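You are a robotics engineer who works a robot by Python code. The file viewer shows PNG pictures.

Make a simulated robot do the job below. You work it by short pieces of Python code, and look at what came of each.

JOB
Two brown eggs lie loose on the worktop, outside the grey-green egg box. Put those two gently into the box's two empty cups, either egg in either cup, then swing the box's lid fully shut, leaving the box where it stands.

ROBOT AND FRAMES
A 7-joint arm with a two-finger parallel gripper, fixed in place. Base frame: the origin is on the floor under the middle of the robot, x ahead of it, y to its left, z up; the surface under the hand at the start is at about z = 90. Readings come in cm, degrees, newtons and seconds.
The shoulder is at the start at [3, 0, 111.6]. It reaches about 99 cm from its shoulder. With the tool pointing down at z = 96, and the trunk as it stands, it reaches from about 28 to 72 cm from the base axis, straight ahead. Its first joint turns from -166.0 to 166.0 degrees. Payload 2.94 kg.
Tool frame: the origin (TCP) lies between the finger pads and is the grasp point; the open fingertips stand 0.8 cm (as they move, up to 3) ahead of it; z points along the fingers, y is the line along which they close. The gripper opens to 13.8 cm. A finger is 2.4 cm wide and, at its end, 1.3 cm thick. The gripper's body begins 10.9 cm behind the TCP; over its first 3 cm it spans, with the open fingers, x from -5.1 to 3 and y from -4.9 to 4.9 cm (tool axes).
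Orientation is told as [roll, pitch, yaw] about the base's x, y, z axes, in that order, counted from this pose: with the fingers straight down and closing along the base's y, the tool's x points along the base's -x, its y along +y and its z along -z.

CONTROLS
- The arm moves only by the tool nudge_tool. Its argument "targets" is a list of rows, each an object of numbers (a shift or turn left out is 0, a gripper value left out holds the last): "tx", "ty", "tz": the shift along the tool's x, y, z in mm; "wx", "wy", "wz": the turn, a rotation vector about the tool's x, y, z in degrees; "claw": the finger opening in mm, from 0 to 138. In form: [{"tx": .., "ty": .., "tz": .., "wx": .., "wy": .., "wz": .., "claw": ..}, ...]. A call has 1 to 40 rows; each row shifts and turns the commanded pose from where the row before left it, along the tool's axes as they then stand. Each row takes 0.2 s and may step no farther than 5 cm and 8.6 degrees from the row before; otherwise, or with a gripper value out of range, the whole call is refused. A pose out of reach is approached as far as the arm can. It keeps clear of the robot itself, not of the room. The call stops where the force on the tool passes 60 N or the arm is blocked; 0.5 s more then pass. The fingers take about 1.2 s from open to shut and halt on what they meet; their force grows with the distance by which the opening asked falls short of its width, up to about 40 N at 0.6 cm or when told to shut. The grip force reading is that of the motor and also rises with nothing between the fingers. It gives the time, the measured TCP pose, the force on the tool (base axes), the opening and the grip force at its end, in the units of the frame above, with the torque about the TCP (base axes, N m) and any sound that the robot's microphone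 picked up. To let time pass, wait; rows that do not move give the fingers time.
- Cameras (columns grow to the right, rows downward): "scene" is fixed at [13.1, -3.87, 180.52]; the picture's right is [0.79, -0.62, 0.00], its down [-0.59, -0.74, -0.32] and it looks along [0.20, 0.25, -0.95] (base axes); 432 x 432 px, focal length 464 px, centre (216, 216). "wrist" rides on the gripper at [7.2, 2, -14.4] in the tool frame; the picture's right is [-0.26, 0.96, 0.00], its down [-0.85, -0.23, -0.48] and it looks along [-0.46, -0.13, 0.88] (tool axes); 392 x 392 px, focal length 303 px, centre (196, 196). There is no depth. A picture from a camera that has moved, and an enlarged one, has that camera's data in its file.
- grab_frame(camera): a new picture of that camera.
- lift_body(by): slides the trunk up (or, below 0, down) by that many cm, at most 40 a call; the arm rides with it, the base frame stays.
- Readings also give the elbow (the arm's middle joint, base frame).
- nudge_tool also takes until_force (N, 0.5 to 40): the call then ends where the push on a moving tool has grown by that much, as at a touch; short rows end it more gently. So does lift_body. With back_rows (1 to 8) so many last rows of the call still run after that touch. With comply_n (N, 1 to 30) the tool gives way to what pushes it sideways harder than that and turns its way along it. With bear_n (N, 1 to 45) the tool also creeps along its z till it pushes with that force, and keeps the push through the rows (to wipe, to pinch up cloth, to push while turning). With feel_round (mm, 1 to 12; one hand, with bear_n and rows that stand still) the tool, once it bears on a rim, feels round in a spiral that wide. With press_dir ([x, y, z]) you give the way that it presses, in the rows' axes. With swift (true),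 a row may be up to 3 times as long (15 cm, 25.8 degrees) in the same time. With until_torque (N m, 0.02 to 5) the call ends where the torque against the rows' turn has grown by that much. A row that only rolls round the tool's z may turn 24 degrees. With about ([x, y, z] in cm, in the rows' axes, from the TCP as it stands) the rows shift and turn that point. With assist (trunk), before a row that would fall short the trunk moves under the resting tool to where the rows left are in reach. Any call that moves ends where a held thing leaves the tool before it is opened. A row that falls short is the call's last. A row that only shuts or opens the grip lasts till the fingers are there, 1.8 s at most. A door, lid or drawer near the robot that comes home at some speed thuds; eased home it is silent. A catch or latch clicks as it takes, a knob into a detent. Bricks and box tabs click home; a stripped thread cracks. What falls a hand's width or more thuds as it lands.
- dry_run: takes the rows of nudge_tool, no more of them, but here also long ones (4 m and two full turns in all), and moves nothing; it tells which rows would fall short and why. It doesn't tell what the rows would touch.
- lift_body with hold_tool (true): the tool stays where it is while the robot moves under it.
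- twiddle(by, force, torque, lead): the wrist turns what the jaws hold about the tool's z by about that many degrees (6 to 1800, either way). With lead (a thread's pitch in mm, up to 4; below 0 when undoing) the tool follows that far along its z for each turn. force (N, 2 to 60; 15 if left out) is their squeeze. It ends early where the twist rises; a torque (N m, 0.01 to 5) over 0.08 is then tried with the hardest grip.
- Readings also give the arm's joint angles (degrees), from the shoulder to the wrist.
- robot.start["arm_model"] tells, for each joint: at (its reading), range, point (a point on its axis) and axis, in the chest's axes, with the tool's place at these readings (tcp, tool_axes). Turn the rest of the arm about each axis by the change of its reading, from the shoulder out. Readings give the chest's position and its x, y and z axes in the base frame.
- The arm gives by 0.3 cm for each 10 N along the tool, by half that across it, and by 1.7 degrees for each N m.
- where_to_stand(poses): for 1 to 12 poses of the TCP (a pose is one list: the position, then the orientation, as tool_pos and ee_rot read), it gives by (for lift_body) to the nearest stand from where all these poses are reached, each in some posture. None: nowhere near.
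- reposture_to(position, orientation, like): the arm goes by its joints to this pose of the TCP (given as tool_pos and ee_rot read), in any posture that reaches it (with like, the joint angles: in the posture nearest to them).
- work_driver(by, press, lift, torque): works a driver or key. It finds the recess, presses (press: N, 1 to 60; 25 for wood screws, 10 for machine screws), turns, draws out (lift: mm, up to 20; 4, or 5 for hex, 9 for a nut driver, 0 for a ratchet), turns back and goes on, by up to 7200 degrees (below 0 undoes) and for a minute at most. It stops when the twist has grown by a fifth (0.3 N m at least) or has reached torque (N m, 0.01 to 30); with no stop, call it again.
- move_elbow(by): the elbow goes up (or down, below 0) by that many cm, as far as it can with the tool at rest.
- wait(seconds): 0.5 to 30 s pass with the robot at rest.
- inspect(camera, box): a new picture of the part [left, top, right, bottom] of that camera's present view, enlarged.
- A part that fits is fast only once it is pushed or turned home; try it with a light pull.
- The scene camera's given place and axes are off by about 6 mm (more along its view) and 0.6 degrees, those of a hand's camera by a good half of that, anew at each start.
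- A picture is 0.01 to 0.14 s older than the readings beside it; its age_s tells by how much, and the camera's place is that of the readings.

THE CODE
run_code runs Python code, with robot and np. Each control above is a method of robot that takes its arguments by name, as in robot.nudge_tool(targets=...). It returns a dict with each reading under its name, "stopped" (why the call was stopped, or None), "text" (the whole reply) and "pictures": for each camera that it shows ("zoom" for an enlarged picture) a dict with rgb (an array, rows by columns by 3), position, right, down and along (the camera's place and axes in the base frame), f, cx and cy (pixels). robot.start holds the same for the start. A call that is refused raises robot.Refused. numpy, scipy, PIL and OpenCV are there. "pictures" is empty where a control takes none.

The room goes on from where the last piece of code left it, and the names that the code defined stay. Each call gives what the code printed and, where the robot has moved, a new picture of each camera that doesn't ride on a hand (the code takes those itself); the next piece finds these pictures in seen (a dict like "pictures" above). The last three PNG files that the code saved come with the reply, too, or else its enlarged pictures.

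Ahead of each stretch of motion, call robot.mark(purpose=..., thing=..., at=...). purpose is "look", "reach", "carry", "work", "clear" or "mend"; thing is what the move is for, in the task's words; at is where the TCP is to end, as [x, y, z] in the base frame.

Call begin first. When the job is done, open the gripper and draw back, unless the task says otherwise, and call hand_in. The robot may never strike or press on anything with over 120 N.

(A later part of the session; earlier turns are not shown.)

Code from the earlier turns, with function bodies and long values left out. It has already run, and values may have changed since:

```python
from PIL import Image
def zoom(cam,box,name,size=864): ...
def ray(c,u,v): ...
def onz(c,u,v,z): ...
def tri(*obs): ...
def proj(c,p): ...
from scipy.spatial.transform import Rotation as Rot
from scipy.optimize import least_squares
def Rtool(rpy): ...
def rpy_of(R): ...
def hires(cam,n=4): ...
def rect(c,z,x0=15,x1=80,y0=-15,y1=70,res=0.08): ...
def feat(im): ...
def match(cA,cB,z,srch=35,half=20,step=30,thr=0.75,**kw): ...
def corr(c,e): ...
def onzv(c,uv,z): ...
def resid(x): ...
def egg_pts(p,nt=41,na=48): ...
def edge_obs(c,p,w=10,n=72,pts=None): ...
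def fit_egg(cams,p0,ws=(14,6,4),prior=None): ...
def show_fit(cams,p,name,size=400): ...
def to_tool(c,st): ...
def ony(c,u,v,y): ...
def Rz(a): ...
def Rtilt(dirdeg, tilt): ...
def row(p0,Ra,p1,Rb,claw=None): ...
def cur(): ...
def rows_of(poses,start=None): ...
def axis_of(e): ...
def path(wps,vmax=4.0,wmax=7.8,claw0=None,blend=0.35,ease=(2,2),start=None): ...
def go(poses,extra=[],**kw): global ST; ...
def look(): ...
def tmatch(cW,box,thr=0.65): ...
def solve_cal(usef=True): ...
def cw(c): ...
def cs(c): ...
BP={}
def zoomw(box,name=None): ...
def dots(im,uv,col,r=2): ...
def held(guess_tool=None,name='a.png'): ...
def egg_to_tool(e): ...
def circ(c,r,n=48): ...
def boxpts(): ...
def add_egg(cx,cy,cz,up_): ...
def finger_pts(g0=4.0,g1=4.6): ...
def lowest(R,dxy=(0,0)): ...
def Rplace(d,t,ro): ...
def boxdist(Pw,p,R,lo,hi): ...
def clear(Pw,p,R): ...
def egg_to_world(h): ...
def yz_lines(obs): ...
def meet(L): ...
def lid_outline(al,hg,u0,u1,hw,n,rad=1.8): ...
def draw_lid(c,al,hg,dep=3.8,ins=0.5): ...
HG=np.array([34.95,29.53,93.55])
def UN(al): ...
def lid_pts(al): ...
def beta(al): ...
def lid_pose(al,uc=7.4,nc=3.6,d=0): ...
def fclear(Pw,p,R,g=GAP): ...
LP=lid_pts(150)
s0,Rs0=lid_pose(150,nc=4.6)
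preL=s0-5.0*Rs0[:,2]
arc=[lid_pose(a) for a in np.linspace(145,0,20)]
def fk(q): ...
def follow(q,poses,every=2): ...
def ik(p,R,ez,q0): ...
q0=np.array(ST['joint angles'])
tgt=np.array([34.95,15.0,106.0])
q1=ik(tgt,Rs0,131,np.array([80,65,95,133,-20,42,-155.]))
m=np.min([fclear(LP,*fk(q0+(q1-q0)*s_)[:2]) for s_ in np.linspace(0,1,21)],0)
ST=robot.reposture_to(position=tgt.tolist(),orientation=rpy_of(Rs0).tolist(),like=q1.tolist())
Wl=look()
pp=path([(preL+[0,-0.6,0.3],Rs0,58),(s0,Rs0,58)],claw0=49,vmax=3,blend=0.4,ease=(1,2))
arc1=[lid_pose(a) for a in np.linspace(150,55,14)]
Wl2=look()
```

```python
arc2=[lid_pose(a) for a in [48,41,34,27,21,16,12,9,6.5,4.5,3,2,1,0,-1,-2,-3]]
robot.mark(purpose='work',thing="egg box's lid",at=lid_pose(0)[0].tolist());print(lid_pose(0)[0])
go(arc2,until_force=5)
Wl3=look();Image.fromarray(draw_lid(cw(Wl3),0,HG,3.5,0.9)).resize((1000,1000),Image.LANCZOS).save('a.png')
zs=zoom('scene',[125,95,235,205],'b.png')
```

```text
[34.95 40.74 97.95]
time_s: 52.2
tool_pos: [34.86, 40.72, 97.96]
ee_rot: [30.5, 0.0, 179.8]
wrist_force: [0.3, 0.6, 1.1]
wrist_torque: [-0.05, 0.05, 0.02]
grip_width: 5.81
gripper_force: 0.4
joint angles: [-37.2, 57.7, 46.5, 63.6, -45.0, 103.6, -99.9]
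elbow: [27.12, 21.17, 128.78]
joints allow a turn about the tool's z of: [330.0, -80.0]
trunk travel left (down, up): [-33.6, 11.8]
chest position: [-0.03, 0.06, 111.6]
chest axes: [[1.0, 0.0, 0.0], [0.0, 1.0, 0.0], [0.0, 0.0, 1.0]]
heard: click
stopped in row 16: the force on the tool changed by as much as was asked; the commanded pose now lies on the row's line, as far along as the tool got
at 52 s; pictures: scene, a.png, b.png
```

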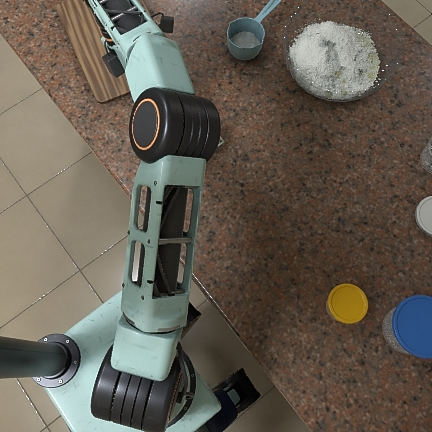

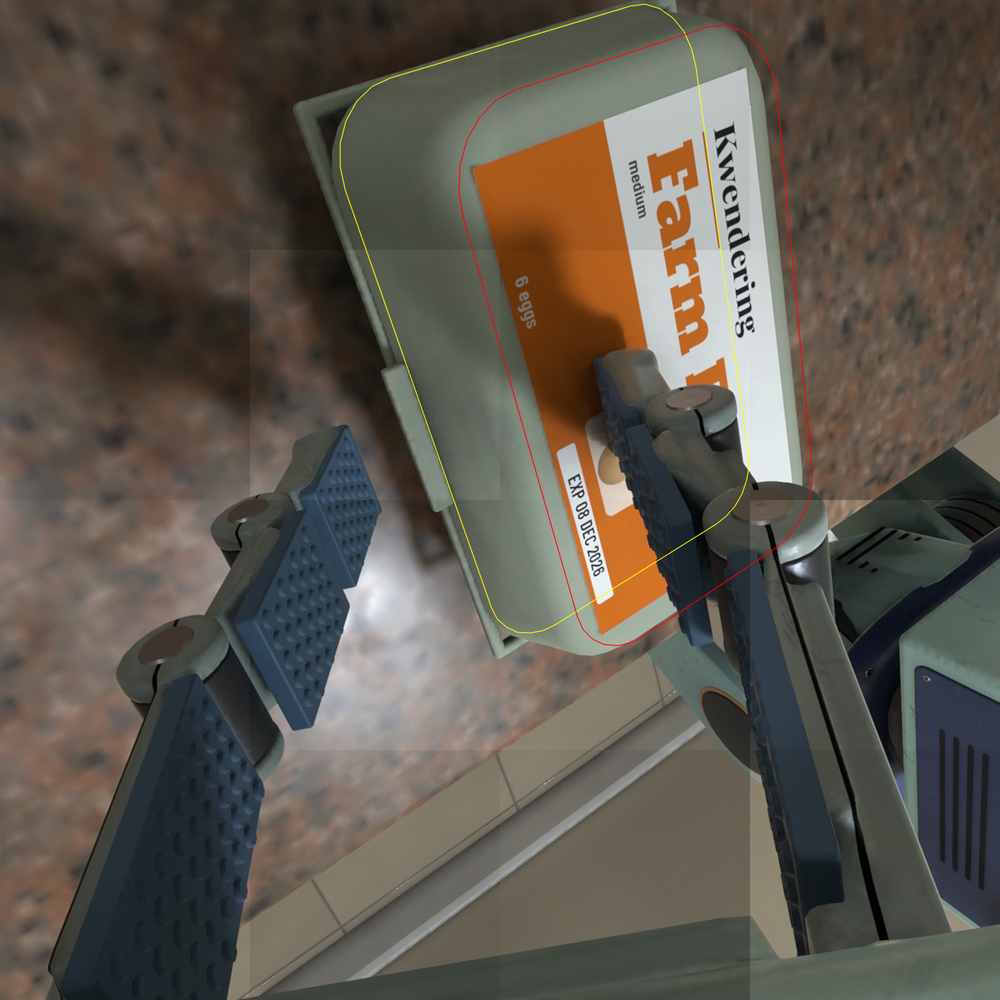

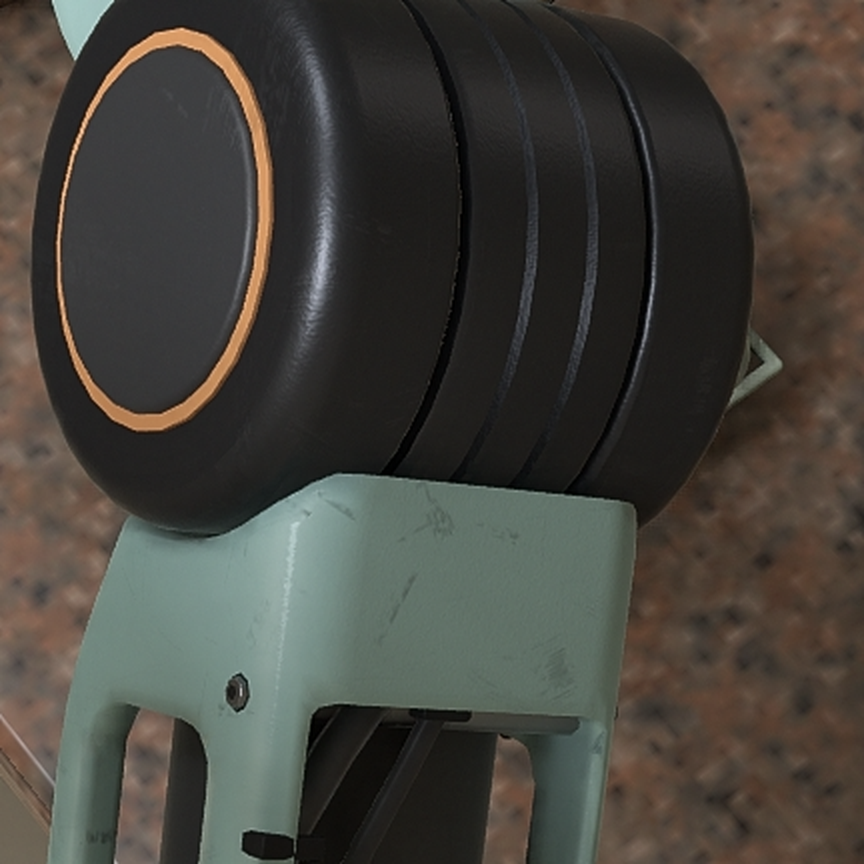

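```python
p,R=cur();endp=np.array([25,43,113.]);Re=Rot.from_euler('x',-12,degrees=True).as_matrix()@Rtilt(0,0)
pp=path([(p+[0,0.5,7],Rot.from_euler('x',-24,degrees=True).as_matrix()@Rtilt(0,0),75),(endp,Re,137.9)],claw0=58,blend=0.45)
d=robot.dry_run(targets=rows_of(pp))['text'];print(d);assert d.startswith('every')
robot.mark(purpose='clear',thing="egg box's lid",at=endp.tolist())
go(pp)
Wf=look();Image.fromarray(Wf['rgb']).resize((1000,1000),Image.LANCZOS).save('a.png')
zs=zoom('scene',[125,95,265,235],'b.png')
```

```text
every row is in reach
time_s: 54.0
tool_pos: [25.09, 42.74, 112.97]
ee_rot: [11.7, 0.0, -179.5]
wrist_force: [1.1, -0.5, -0.9]
wrist_torque: [0.04, 0.01, 0.01]
grip_width: 13.74
gripper_force: 0.1
joint angles: [-29.3, 35.0, 58.7, 76.4, -30.4, 96.1, -94.5]
elbow: [21.05, 13.51, 140.0]
joints allow a turn about the tool's z of: [290.0, -90.0]
trunk travel left (down, up): [-33.6, 11.8]
chest position: [-0.02, 0.05, 111.6]
chest axes: [[1.0, 0.0, -0.0001], [0.0, 1.0, 0.0001], [0.0001, -0.0001, 1.0]]
at 54 s; pictures: scene, a.png, b.png
```

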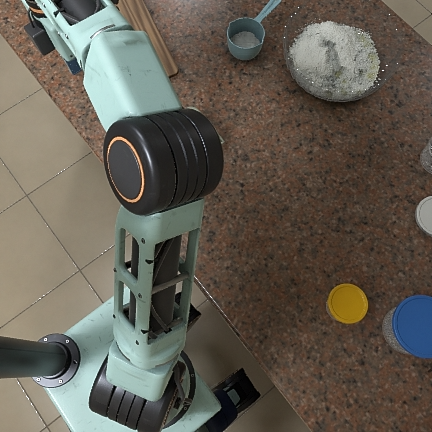

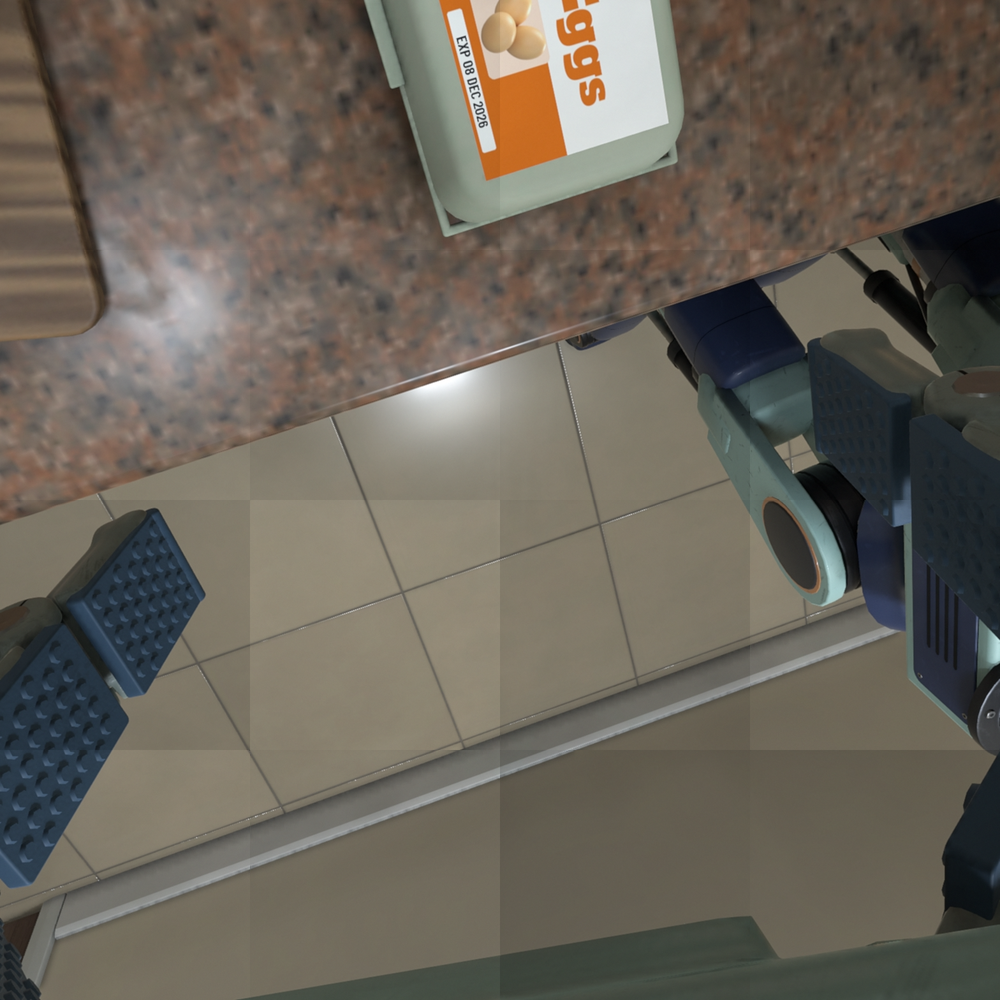

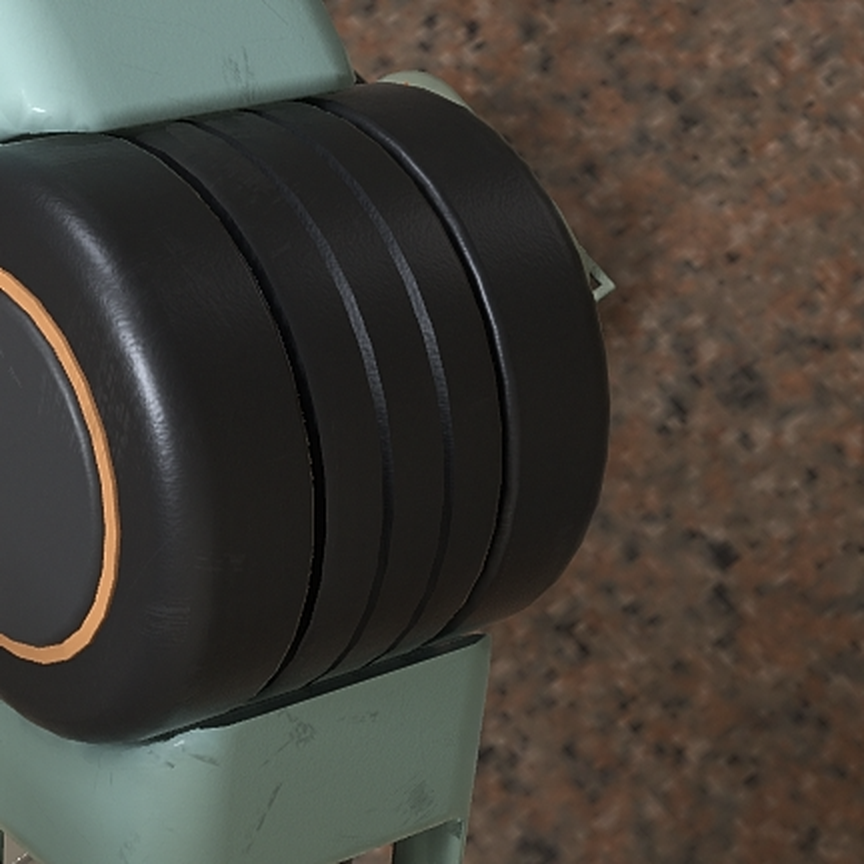

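```python
z=zoom('wrist',[140,0,280,140],'a.png')
k=1.568
print('box corners',onz(cw(Wf),445*k,236*k,93.3),onz(cw(Wf),677*k,162*k,93.3),BP['c_near_left'],BP['c_near_h'])
a=onz(cw(Wf),486*k,181*k,97.15);b=onz(cw(Wf),668*k,123*k,97.15);print('label near edge',a,b)
print('label front corner',tri((cw(Wf),486*k,181*k),(cw(Wl3),600*k,634*k)))
print('tab corner',tri((cw(Wf),391*k,88*k),(cw(Wl3),434*k,512*k)))
```

```text
box corners [27.05 40.15 93.3 ] [27.07 29.69 93.3 ] [27.27 40.26 93.02] [27.22 29.71 93.21]
label near edge [29.02 38.53 97.15] [29.05 31.4  97.15]
label front corner (array([28.99, 38.5 , 96.9 ]), [0.01, 0.01])
tab corner (array([32.81, 40.62, 93.79]), [0.02, 0.02])
at 54 s; pictures: a.png
```

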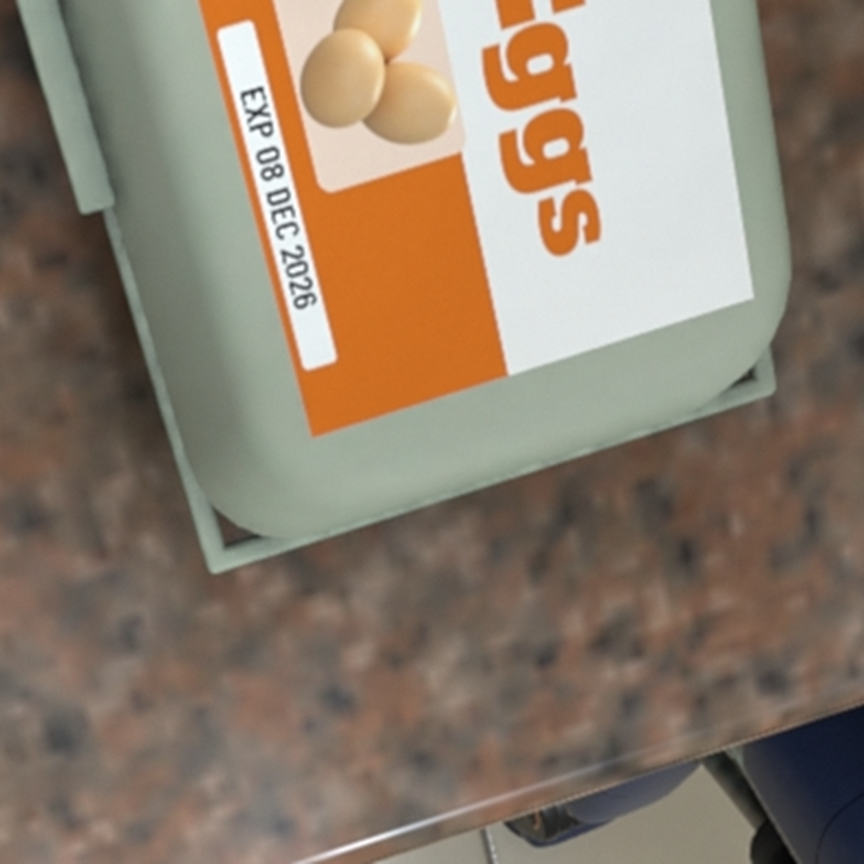

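Request:
hand_in()

```text
Handed in.
```

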